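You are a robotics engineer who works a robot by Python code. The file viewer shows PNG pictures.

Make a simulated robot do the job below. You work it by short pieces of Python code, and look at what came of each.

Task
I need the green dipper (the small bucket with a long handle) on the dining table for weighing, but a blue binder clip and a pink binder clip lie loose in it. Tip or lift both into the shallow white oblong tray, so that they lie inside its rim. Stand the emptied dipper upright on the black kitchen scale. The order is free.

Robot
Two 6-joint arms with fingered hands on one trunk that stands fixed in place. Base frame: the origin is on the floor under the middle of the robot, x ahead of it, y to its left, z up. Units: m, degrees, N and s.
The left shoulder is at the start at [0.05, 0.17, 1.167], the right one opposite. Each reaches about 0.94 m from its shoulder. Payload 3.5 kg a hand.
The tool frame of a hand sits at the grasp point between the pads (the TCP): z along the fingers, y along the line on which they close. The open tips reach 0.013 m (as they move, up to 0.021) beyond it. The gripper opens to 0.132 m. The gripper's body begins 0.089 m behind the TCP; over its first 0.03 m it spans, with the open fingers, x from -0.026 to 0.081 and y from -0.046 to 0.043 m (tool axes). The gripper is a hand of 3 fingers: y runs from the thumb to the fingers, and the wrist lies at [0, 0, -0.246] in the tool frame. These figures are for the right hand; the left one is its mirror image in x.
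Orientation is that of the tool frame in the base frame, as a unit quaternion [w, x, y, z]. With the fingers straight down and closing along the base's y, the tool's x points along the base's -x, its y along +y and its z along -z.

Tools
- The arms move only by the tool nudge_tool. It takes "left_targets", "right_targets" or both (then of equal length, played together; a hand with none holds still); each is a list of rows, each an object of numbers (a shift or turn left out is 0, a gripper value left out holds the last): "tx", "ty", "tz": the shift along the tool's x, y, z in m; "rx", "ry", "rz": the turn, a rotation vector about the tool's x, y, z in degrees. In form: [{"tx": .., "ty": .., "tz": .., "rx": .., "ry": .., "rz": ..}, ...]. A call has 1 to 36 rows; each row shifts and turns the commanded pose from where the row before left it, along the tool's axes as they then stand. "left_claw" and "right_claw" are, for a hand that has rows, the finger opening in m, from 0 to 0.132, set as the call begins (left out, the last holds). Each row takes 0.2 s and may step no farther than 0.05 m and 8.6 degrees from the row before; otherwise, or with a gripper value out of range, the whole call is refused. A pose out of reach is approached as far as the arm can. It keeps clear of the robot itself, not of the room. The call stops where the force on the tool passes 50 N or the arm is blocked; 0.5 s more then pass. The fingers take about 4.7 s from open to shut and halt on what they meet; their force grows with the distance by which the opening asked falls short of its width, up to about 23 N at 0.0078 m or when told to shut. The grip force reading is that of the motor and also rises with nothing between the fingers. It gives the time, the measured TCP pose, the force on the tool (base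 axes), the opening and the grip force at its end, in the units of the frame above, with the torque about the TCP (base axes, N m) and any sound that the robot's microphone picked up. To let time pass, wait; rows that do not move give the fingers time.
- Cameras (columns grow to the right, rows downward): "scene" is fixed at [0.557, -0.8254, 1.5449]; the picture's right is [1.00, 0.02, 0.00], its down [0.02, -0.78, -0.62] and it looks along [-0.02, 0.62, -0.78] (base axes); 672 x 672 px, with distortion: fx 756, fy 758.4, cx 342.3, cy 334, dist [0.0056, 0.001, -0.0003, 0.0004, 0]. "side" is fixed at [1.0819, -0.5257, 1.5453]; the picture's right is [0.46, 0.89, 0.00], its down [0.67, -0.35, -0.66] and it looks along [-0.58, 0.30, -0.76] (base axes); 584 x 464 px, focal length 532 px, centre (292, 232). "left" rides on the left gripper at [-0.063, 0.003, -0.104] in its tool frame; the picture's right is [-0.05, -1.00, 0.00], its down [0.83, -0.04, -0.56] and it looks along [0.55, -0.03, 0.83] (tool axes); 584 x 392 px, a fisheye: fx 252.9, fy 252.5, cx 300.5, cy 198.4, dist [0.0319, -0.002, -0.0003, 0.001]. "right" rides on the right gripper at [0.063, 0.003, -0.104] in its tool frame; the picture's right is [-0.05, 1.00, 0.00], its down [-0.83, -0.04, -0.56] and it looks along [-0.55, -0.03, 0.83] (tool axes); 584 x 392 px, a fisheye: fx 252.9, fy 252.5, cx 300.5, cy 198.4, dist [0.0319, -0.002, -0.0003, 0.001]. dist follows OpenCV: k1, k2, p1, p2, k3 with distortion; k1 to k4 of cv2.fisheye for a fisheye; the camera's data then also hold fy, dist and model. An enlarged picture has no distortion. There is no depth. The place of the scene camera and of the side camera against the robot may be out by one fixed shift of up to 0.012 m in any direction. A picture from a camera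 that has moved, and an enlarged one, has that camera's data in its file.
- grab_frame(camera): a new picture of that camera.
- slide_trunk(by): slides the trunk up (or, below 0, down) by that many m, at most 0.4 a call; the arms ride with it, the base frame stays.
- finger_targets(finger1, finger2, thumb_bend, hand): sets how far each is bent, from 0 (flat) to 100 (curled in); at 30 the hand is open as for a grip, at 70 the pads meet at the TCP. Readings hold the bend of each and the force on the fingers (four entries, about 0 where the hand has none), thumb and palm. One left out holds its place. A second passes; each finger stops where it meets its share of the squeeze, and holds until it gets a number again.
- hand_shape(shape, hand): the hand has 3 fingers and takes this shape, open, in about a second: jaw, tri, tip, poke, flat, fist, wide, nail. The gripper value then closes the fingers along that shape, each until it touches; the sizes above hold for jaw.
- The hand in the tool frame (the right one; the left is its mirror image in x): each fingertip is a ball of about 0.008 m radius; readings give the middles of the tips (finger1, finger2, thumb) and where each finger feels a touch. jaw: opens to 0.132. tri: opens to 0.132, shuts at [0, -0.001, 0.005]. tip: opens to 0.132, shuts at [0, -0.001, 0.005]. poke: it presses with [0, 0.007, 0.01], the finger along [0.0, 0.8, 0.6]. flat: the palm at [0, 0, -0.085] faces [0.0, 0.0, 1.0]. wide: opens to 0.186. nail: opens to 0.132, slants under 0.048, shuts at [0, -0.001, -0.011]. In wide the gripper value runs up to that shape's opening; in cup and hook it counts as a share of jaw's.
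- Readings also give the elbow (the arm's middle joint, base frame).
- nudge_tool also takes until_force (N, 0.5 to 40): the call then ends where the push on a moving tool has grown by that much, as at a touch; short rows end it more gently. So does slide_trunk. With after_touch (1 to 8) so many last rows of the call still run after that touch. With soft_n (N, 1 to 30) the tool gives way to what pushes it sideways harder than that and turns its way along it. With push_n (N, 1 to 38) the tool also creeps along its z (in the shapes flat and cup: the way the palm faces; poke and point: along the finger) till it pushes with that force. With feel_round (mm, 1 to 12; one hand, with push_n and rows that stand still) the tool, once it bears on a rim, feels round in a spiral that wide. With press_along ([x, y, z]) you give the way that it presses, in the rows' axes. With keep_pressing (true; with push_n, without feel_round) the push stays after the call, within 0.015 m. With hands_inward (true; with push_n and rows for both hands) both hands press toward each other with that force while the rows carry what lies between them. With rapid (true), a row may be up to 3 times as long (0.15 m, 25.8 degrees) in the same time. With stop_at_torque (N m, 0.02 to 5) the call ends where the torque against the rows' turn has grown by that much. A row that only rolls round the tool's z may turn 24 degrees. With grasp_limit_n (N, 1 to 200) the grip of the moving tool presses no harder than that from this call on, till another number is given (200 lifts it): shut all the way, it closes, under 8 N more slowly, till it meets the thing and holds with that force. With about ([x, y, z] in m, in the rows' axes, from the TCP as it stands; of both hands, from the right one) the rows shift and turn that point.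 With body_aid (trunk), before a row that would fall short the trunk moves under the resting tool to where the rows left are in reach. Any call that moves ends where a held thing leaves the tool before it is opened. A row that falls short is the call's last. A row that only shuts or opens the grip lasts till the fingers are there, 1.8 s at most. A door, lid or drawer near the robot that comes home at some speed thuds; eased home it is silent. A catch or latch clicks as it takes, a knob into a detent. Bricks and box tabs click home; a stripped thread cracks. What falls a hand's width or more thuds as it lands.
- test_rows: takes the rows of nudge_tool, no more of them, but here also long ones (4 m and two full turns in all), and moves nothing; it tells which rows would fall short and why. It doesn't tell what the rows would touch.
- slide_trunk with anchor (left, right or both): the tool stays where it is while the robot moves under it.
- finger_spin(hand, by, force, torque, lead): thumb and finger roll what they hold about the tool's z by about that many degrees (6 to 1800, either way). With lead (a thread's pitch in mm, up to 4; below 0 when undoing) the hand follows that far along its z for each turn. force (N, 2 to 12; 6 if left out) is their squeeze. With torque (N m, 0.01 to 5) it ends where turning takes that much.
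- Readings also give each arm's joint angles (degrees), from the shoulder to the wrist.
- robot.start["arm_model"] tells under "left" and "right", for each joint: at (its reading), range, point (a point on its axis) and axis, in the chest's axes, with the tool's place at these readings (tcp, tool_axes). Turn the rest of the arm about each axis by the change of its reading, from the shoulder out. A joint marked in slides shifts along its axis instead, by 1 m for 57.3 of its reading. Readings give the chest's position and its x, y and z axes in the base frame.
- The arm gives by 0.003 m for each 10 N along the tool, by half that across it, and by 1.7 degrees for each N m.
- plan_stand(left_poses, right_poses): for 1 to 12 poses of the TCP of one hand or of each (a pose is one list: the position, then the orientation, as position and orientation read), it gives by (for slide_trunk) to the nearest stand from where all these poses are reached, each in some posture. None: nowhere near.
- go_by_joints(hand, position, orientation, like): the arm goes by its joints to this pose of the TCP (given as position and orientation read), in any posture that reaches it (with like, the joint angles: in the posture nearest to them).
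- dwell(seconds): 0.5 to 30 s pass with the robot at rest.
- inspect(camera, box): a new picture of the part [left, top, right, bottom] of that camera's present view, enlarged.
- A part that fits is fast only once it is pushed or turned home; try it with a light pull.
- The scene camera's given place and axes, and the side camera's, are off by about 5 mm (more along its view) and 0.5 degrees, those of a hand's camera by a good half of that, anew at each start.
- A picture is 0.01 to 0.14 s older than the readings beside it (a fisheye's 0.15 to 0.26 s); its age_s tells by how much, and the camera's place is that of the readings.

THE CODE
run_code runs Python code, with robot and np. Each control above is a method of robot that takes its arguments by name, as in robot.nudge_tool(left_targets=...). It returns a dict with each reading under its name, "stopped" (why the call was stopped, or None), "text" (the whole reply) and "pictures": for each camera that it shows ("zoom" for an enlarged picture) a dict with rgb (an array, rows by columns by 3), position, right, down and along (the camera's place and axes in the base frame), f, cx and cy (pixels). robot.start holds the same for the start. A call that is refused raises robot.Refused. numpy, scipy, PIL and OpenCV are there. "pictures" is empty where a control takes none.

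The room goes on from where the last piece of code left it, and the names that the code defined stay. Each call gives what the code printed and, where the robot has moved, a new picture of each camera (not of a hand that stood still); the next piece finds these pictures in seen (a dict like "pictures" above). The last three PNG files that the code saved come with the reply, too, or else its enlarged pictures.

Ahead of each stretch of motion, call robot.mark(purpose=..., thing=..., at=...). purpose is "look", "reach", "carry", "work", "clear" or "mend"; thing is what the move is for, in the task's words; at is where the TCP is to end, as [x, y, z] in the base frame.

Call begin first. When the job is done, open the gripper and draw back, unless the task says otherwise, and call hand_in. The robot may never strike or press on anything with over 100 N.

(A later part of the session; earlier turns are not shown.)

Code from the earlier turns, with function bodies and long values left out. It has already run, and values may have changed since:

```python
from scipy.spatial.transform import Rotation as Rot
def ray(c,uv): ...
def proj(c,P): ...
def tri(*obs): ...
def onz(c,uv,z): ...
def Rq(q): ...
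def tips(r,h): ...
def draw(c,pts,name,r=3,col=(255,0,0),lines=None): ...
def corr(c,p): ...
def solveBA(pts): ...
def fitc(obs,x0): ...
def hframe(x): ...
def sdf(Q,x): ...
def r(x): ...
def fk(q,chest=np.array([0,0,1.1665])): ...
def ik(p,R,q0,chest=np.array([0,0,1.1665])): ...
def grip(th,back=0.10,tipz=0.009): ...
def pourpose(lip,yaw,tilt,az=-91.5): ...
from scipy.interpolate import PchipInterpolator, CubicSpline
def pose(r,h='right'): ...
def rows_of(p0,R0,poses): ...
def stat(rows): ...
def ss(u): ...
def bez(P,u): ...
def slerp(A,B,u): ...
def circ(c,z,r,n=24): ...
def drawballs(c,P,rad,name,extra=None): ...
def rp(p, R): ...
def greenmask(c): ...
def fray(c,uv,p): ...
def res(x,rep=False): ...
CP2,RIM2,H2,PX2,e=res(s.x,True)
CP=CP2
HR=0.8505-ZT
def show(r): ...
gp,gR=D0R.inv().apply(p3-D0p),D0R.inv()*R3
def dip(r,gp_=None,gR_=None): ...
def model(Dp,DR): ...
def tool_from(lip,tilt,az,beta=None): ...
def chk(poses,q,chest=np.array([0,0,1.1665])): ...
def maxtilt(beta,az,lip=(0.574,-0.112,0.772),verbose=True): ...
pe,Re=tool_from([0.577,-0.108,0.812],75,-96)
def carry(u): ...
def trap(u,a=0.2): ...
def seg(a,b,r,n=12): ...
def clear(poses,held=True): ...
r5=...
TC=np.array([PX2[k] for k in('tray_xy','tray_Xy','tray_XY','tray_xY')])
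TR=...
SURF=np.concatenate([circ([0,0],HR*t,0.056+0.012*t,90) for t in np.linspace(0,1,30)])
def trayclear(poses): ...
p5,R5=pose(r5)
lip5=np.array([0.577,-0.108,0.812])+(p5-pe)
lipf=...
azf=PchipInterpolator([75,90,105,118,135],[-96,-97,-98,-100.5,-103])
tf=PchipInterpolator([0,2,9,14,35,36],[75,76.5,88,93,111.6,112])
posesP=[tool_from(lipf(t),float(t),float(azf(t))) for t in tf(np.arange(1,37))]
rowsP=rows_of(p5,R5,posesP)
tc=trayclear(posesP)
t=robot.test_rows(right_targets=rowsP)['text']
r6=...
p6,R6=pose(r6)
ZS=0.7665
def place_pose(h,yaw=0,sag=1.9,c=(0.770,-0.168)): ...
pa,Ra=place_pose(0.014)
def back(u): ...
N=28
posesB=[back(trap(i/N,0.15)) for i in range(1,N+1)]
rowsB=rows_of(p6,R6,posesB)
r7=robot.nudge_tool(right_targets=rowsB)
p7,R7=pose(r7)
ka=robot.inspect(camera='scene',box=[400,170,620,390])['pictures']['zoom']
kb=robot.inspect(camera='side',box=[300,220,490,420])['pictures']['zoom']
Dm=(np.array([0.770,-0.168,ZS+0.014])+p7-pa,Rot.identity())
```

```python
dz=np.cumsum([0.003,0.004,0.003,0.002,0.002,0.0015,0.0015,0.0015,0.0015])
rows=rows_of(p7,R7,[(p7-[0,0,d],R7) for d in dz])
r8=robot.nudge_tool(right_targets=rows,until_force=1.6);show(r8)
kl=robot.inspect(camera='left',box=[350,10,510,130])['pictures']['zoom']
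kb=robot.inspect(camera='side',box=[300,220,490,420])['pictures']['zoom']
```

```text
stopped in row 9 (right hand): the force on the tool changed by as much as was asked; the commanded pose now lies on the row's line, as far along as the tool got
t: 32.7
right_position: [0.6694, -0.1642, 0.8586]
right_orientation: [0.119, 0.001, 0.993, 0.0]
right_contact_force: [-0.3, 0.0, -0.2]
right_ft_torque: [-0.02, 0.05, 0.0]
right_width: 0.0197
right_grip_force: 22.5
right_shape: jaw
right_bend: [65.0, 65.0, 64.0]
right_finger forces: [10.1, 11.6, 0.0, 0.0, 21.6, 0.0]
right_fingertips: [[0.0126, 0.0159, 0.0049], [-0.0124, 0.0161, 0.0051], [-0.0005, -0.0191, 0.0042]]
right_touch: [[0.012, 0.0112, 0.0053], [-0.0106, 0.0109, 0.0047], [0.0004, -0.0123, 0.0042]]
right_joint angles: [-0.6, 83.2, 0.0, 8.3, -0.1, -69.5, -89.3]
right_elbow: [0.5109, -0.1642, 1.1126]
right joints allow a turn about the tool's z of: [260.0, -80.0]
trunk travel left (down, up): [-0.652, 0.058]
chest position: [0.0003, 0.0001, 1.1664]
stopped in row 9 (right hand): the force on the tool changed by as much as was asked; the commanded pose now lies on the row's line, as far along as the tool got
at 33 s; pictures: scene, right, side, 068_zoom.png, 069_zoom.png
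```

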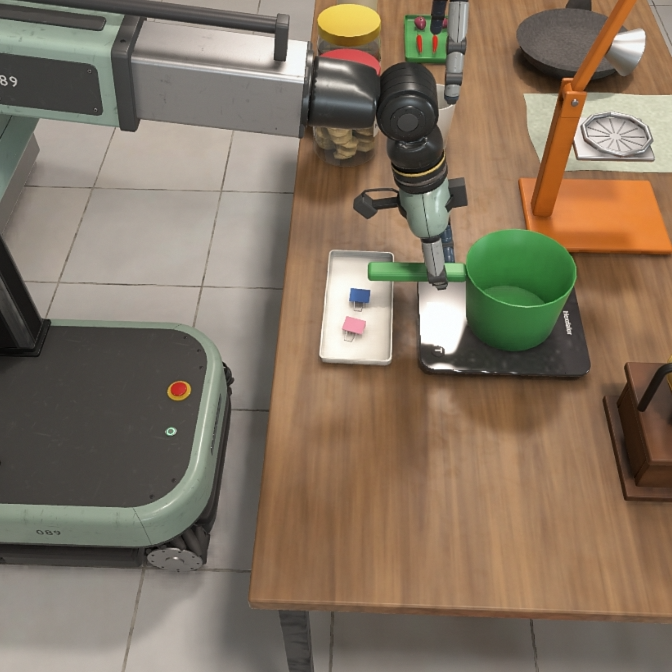

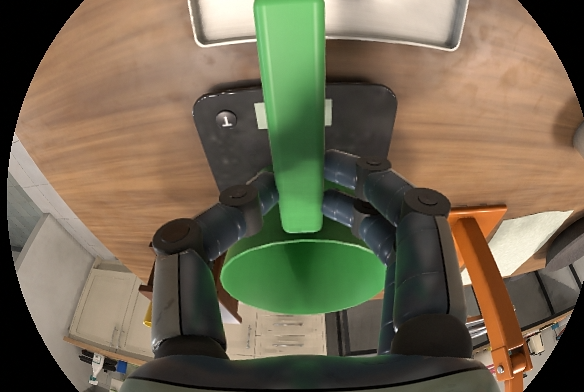

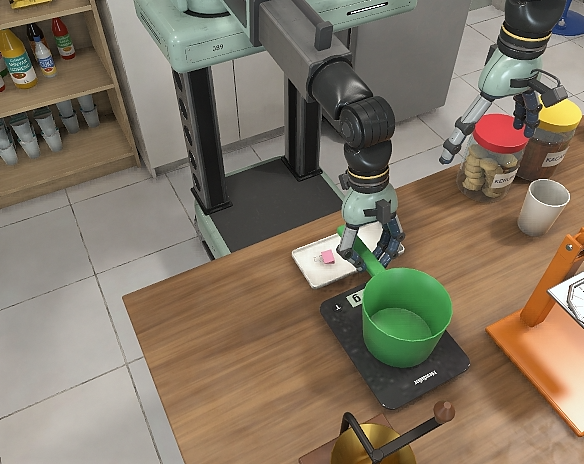

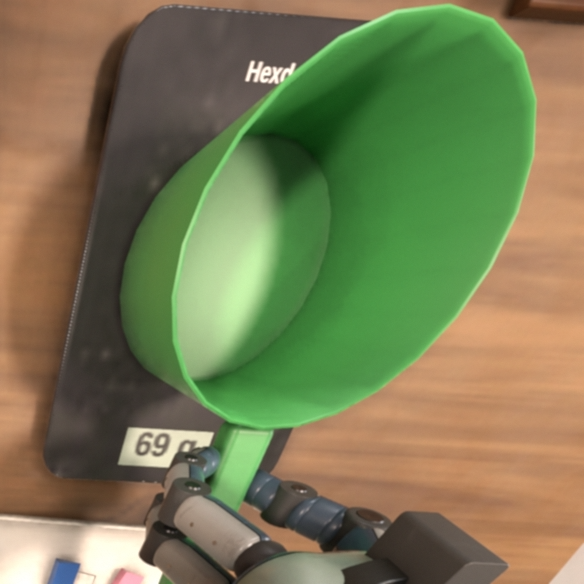

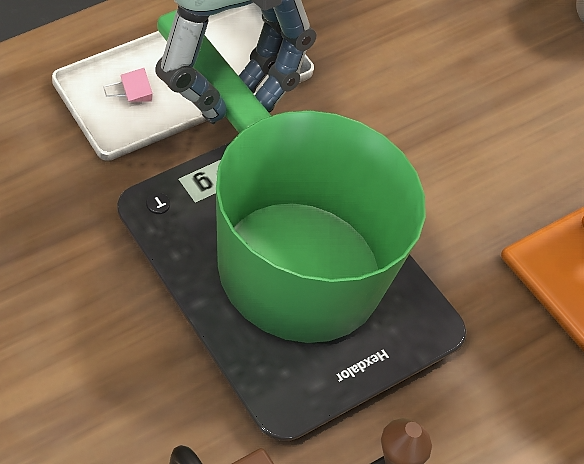

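```python
p8,R8=pose(r8)
endp=p8+np.array([-0.07,-0.10,0.17])
N=12
posesU=[(bez([p8,p8+[-0.02,0,0.08],p8+[-0.035,-0.01,0.14],endp],ss(i/N)),R8) for i in range(1,N+1)]
rowsU=rows_of(p8,R8,posesU);print(stat(rowsU),clear(posesU,False).round(3))
t=robot.test_rows(right_targets=rowsU)['text'];print(t)
if t.startswith('every row'):
    robot.mark(purpose='clear',thing='green dipper',at=[float(v) for v in endp])
    r9=robot.nudge_tool(right_targets=[{}],right_claw=0.05);print(r9['right_width'],r9['stopped'])
    if r9['right_width']>0.042:
        r10=robot.nudge_tool(right_targets=rowsU,right_claw=0.10);show(r10)
        ka=robot.inspect(camera='scene',box=[300,190,610,400])['pictures']['zoom']
        kb=robot.inspect(camera='side',box=[280,205,490,420])['pictures']['zoom']
        kl=robot.inspect(camera='left',box=[320,10,510,200])['pictures']['zoom']
```

```text
(12, np.float64(0.0251), np.float64(0.0)) [0.055 0.055 0.056 0.057 0.051 0.049 0.057 0.075 0.096 0.117 0.132 0.137]
every row is in reach
right fingertips at the last pose, as now bent (base frame): [[0.589, -0.249, 1.021], [0.613, -0.249, 1.026], [0.601, -0.284, 1.025]]
0.0499 None
None
t: 36.8
right_position: [0.6, -0.2657, 1.0271]
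right_orientation: [0.119, 0.001, 0.993, 0.001]
right_contact_force: [0.3, 0.4, 0.2]
right_ft_torque: [0.02, -0.03, -0.02]
right_width: 0.0994
right_grip_force: 0.0
right_shape: jaw
right_bend: [40.0, 40.0, 40.0]
right_finger forces: [0.0, 0.0, 0.1, 0.1, 0.1, 0.0]
right_fingertips: [[0.0123, 0.0579, 0.0045], [-0.0115, 0.0575, 0.005], [0.0, -0.059, 0.0038]]
right_joint angles: [11.0, 101.5, 0.0, 5.1, 2.6, -88.0, -100.7]
right_elbow: [0.443, -0.245, 1.2502]
right joints allow a turn about the tool's z of: [270.0, -70.0]
trunk travel left (down, up): [-0.652, 0.058]
chest position: [0.0002, 0.0, 1.1665]
at 37 s; pictures: scene, right, side, 074_zoom.png, 075_zoom.png, 076_zoom.png
```

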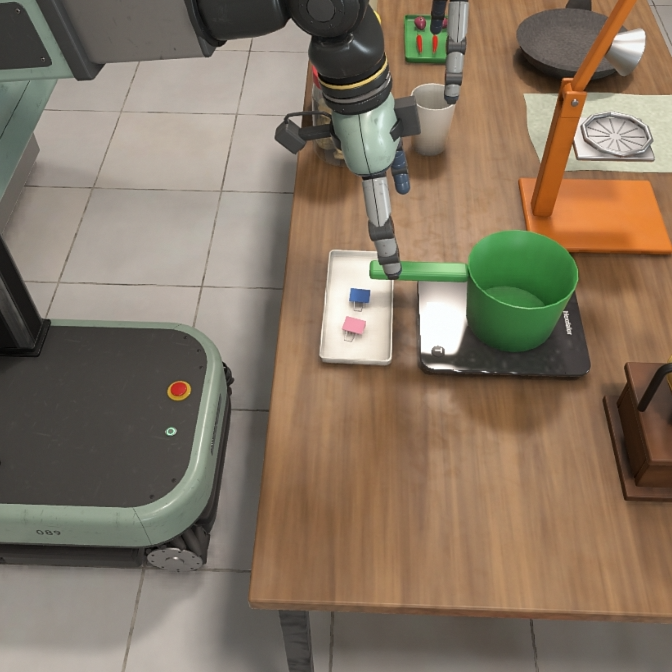

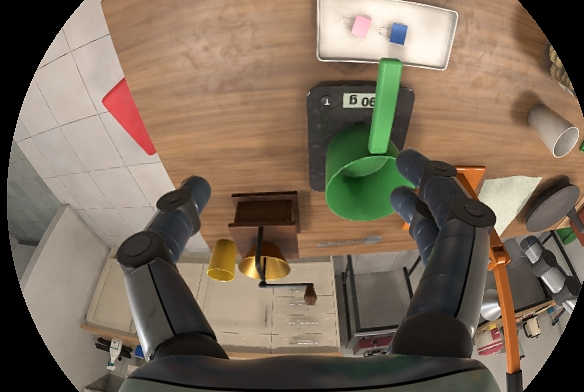

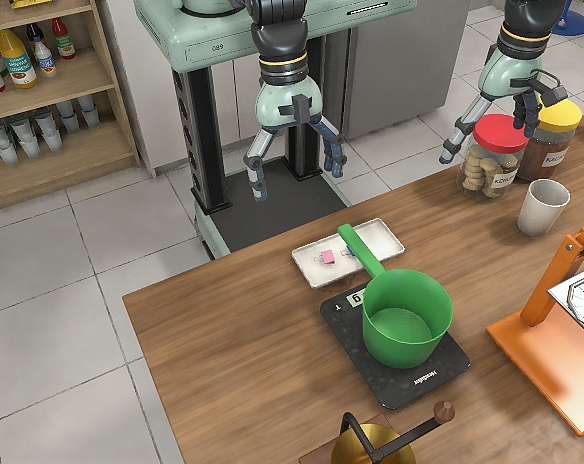

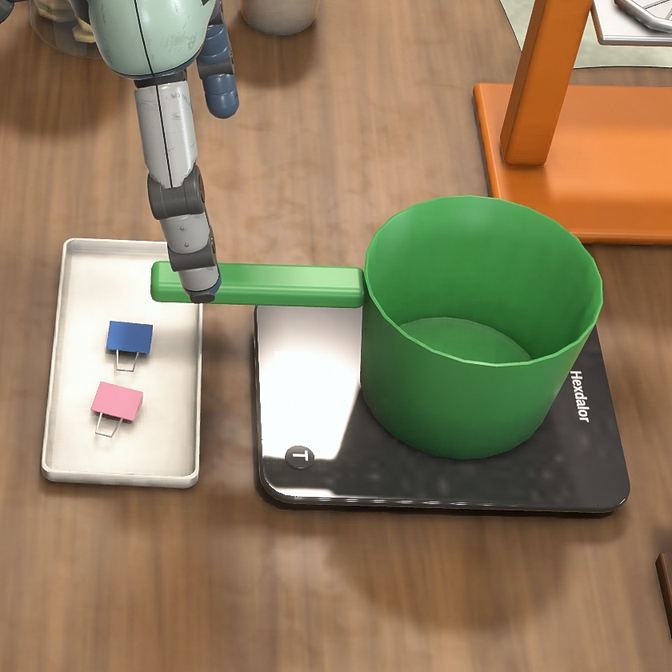

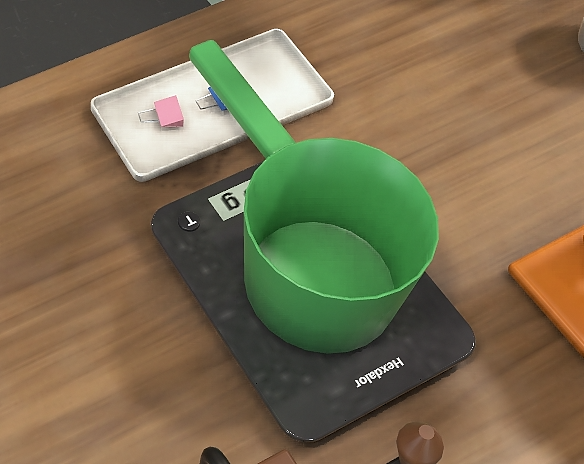

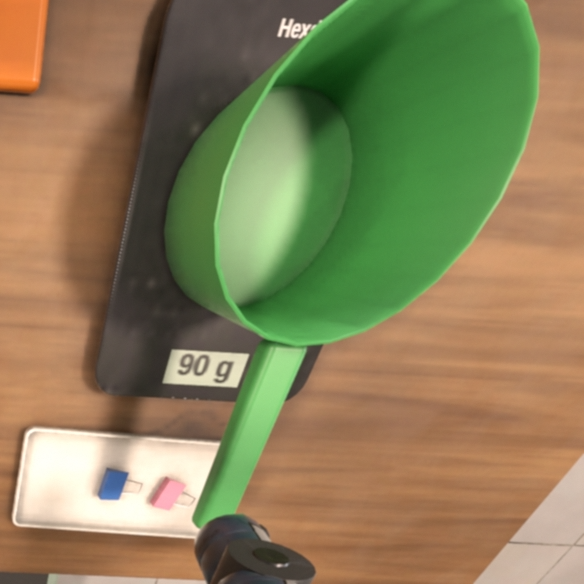

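Request:
hand_in()

```text
Handed in.
```

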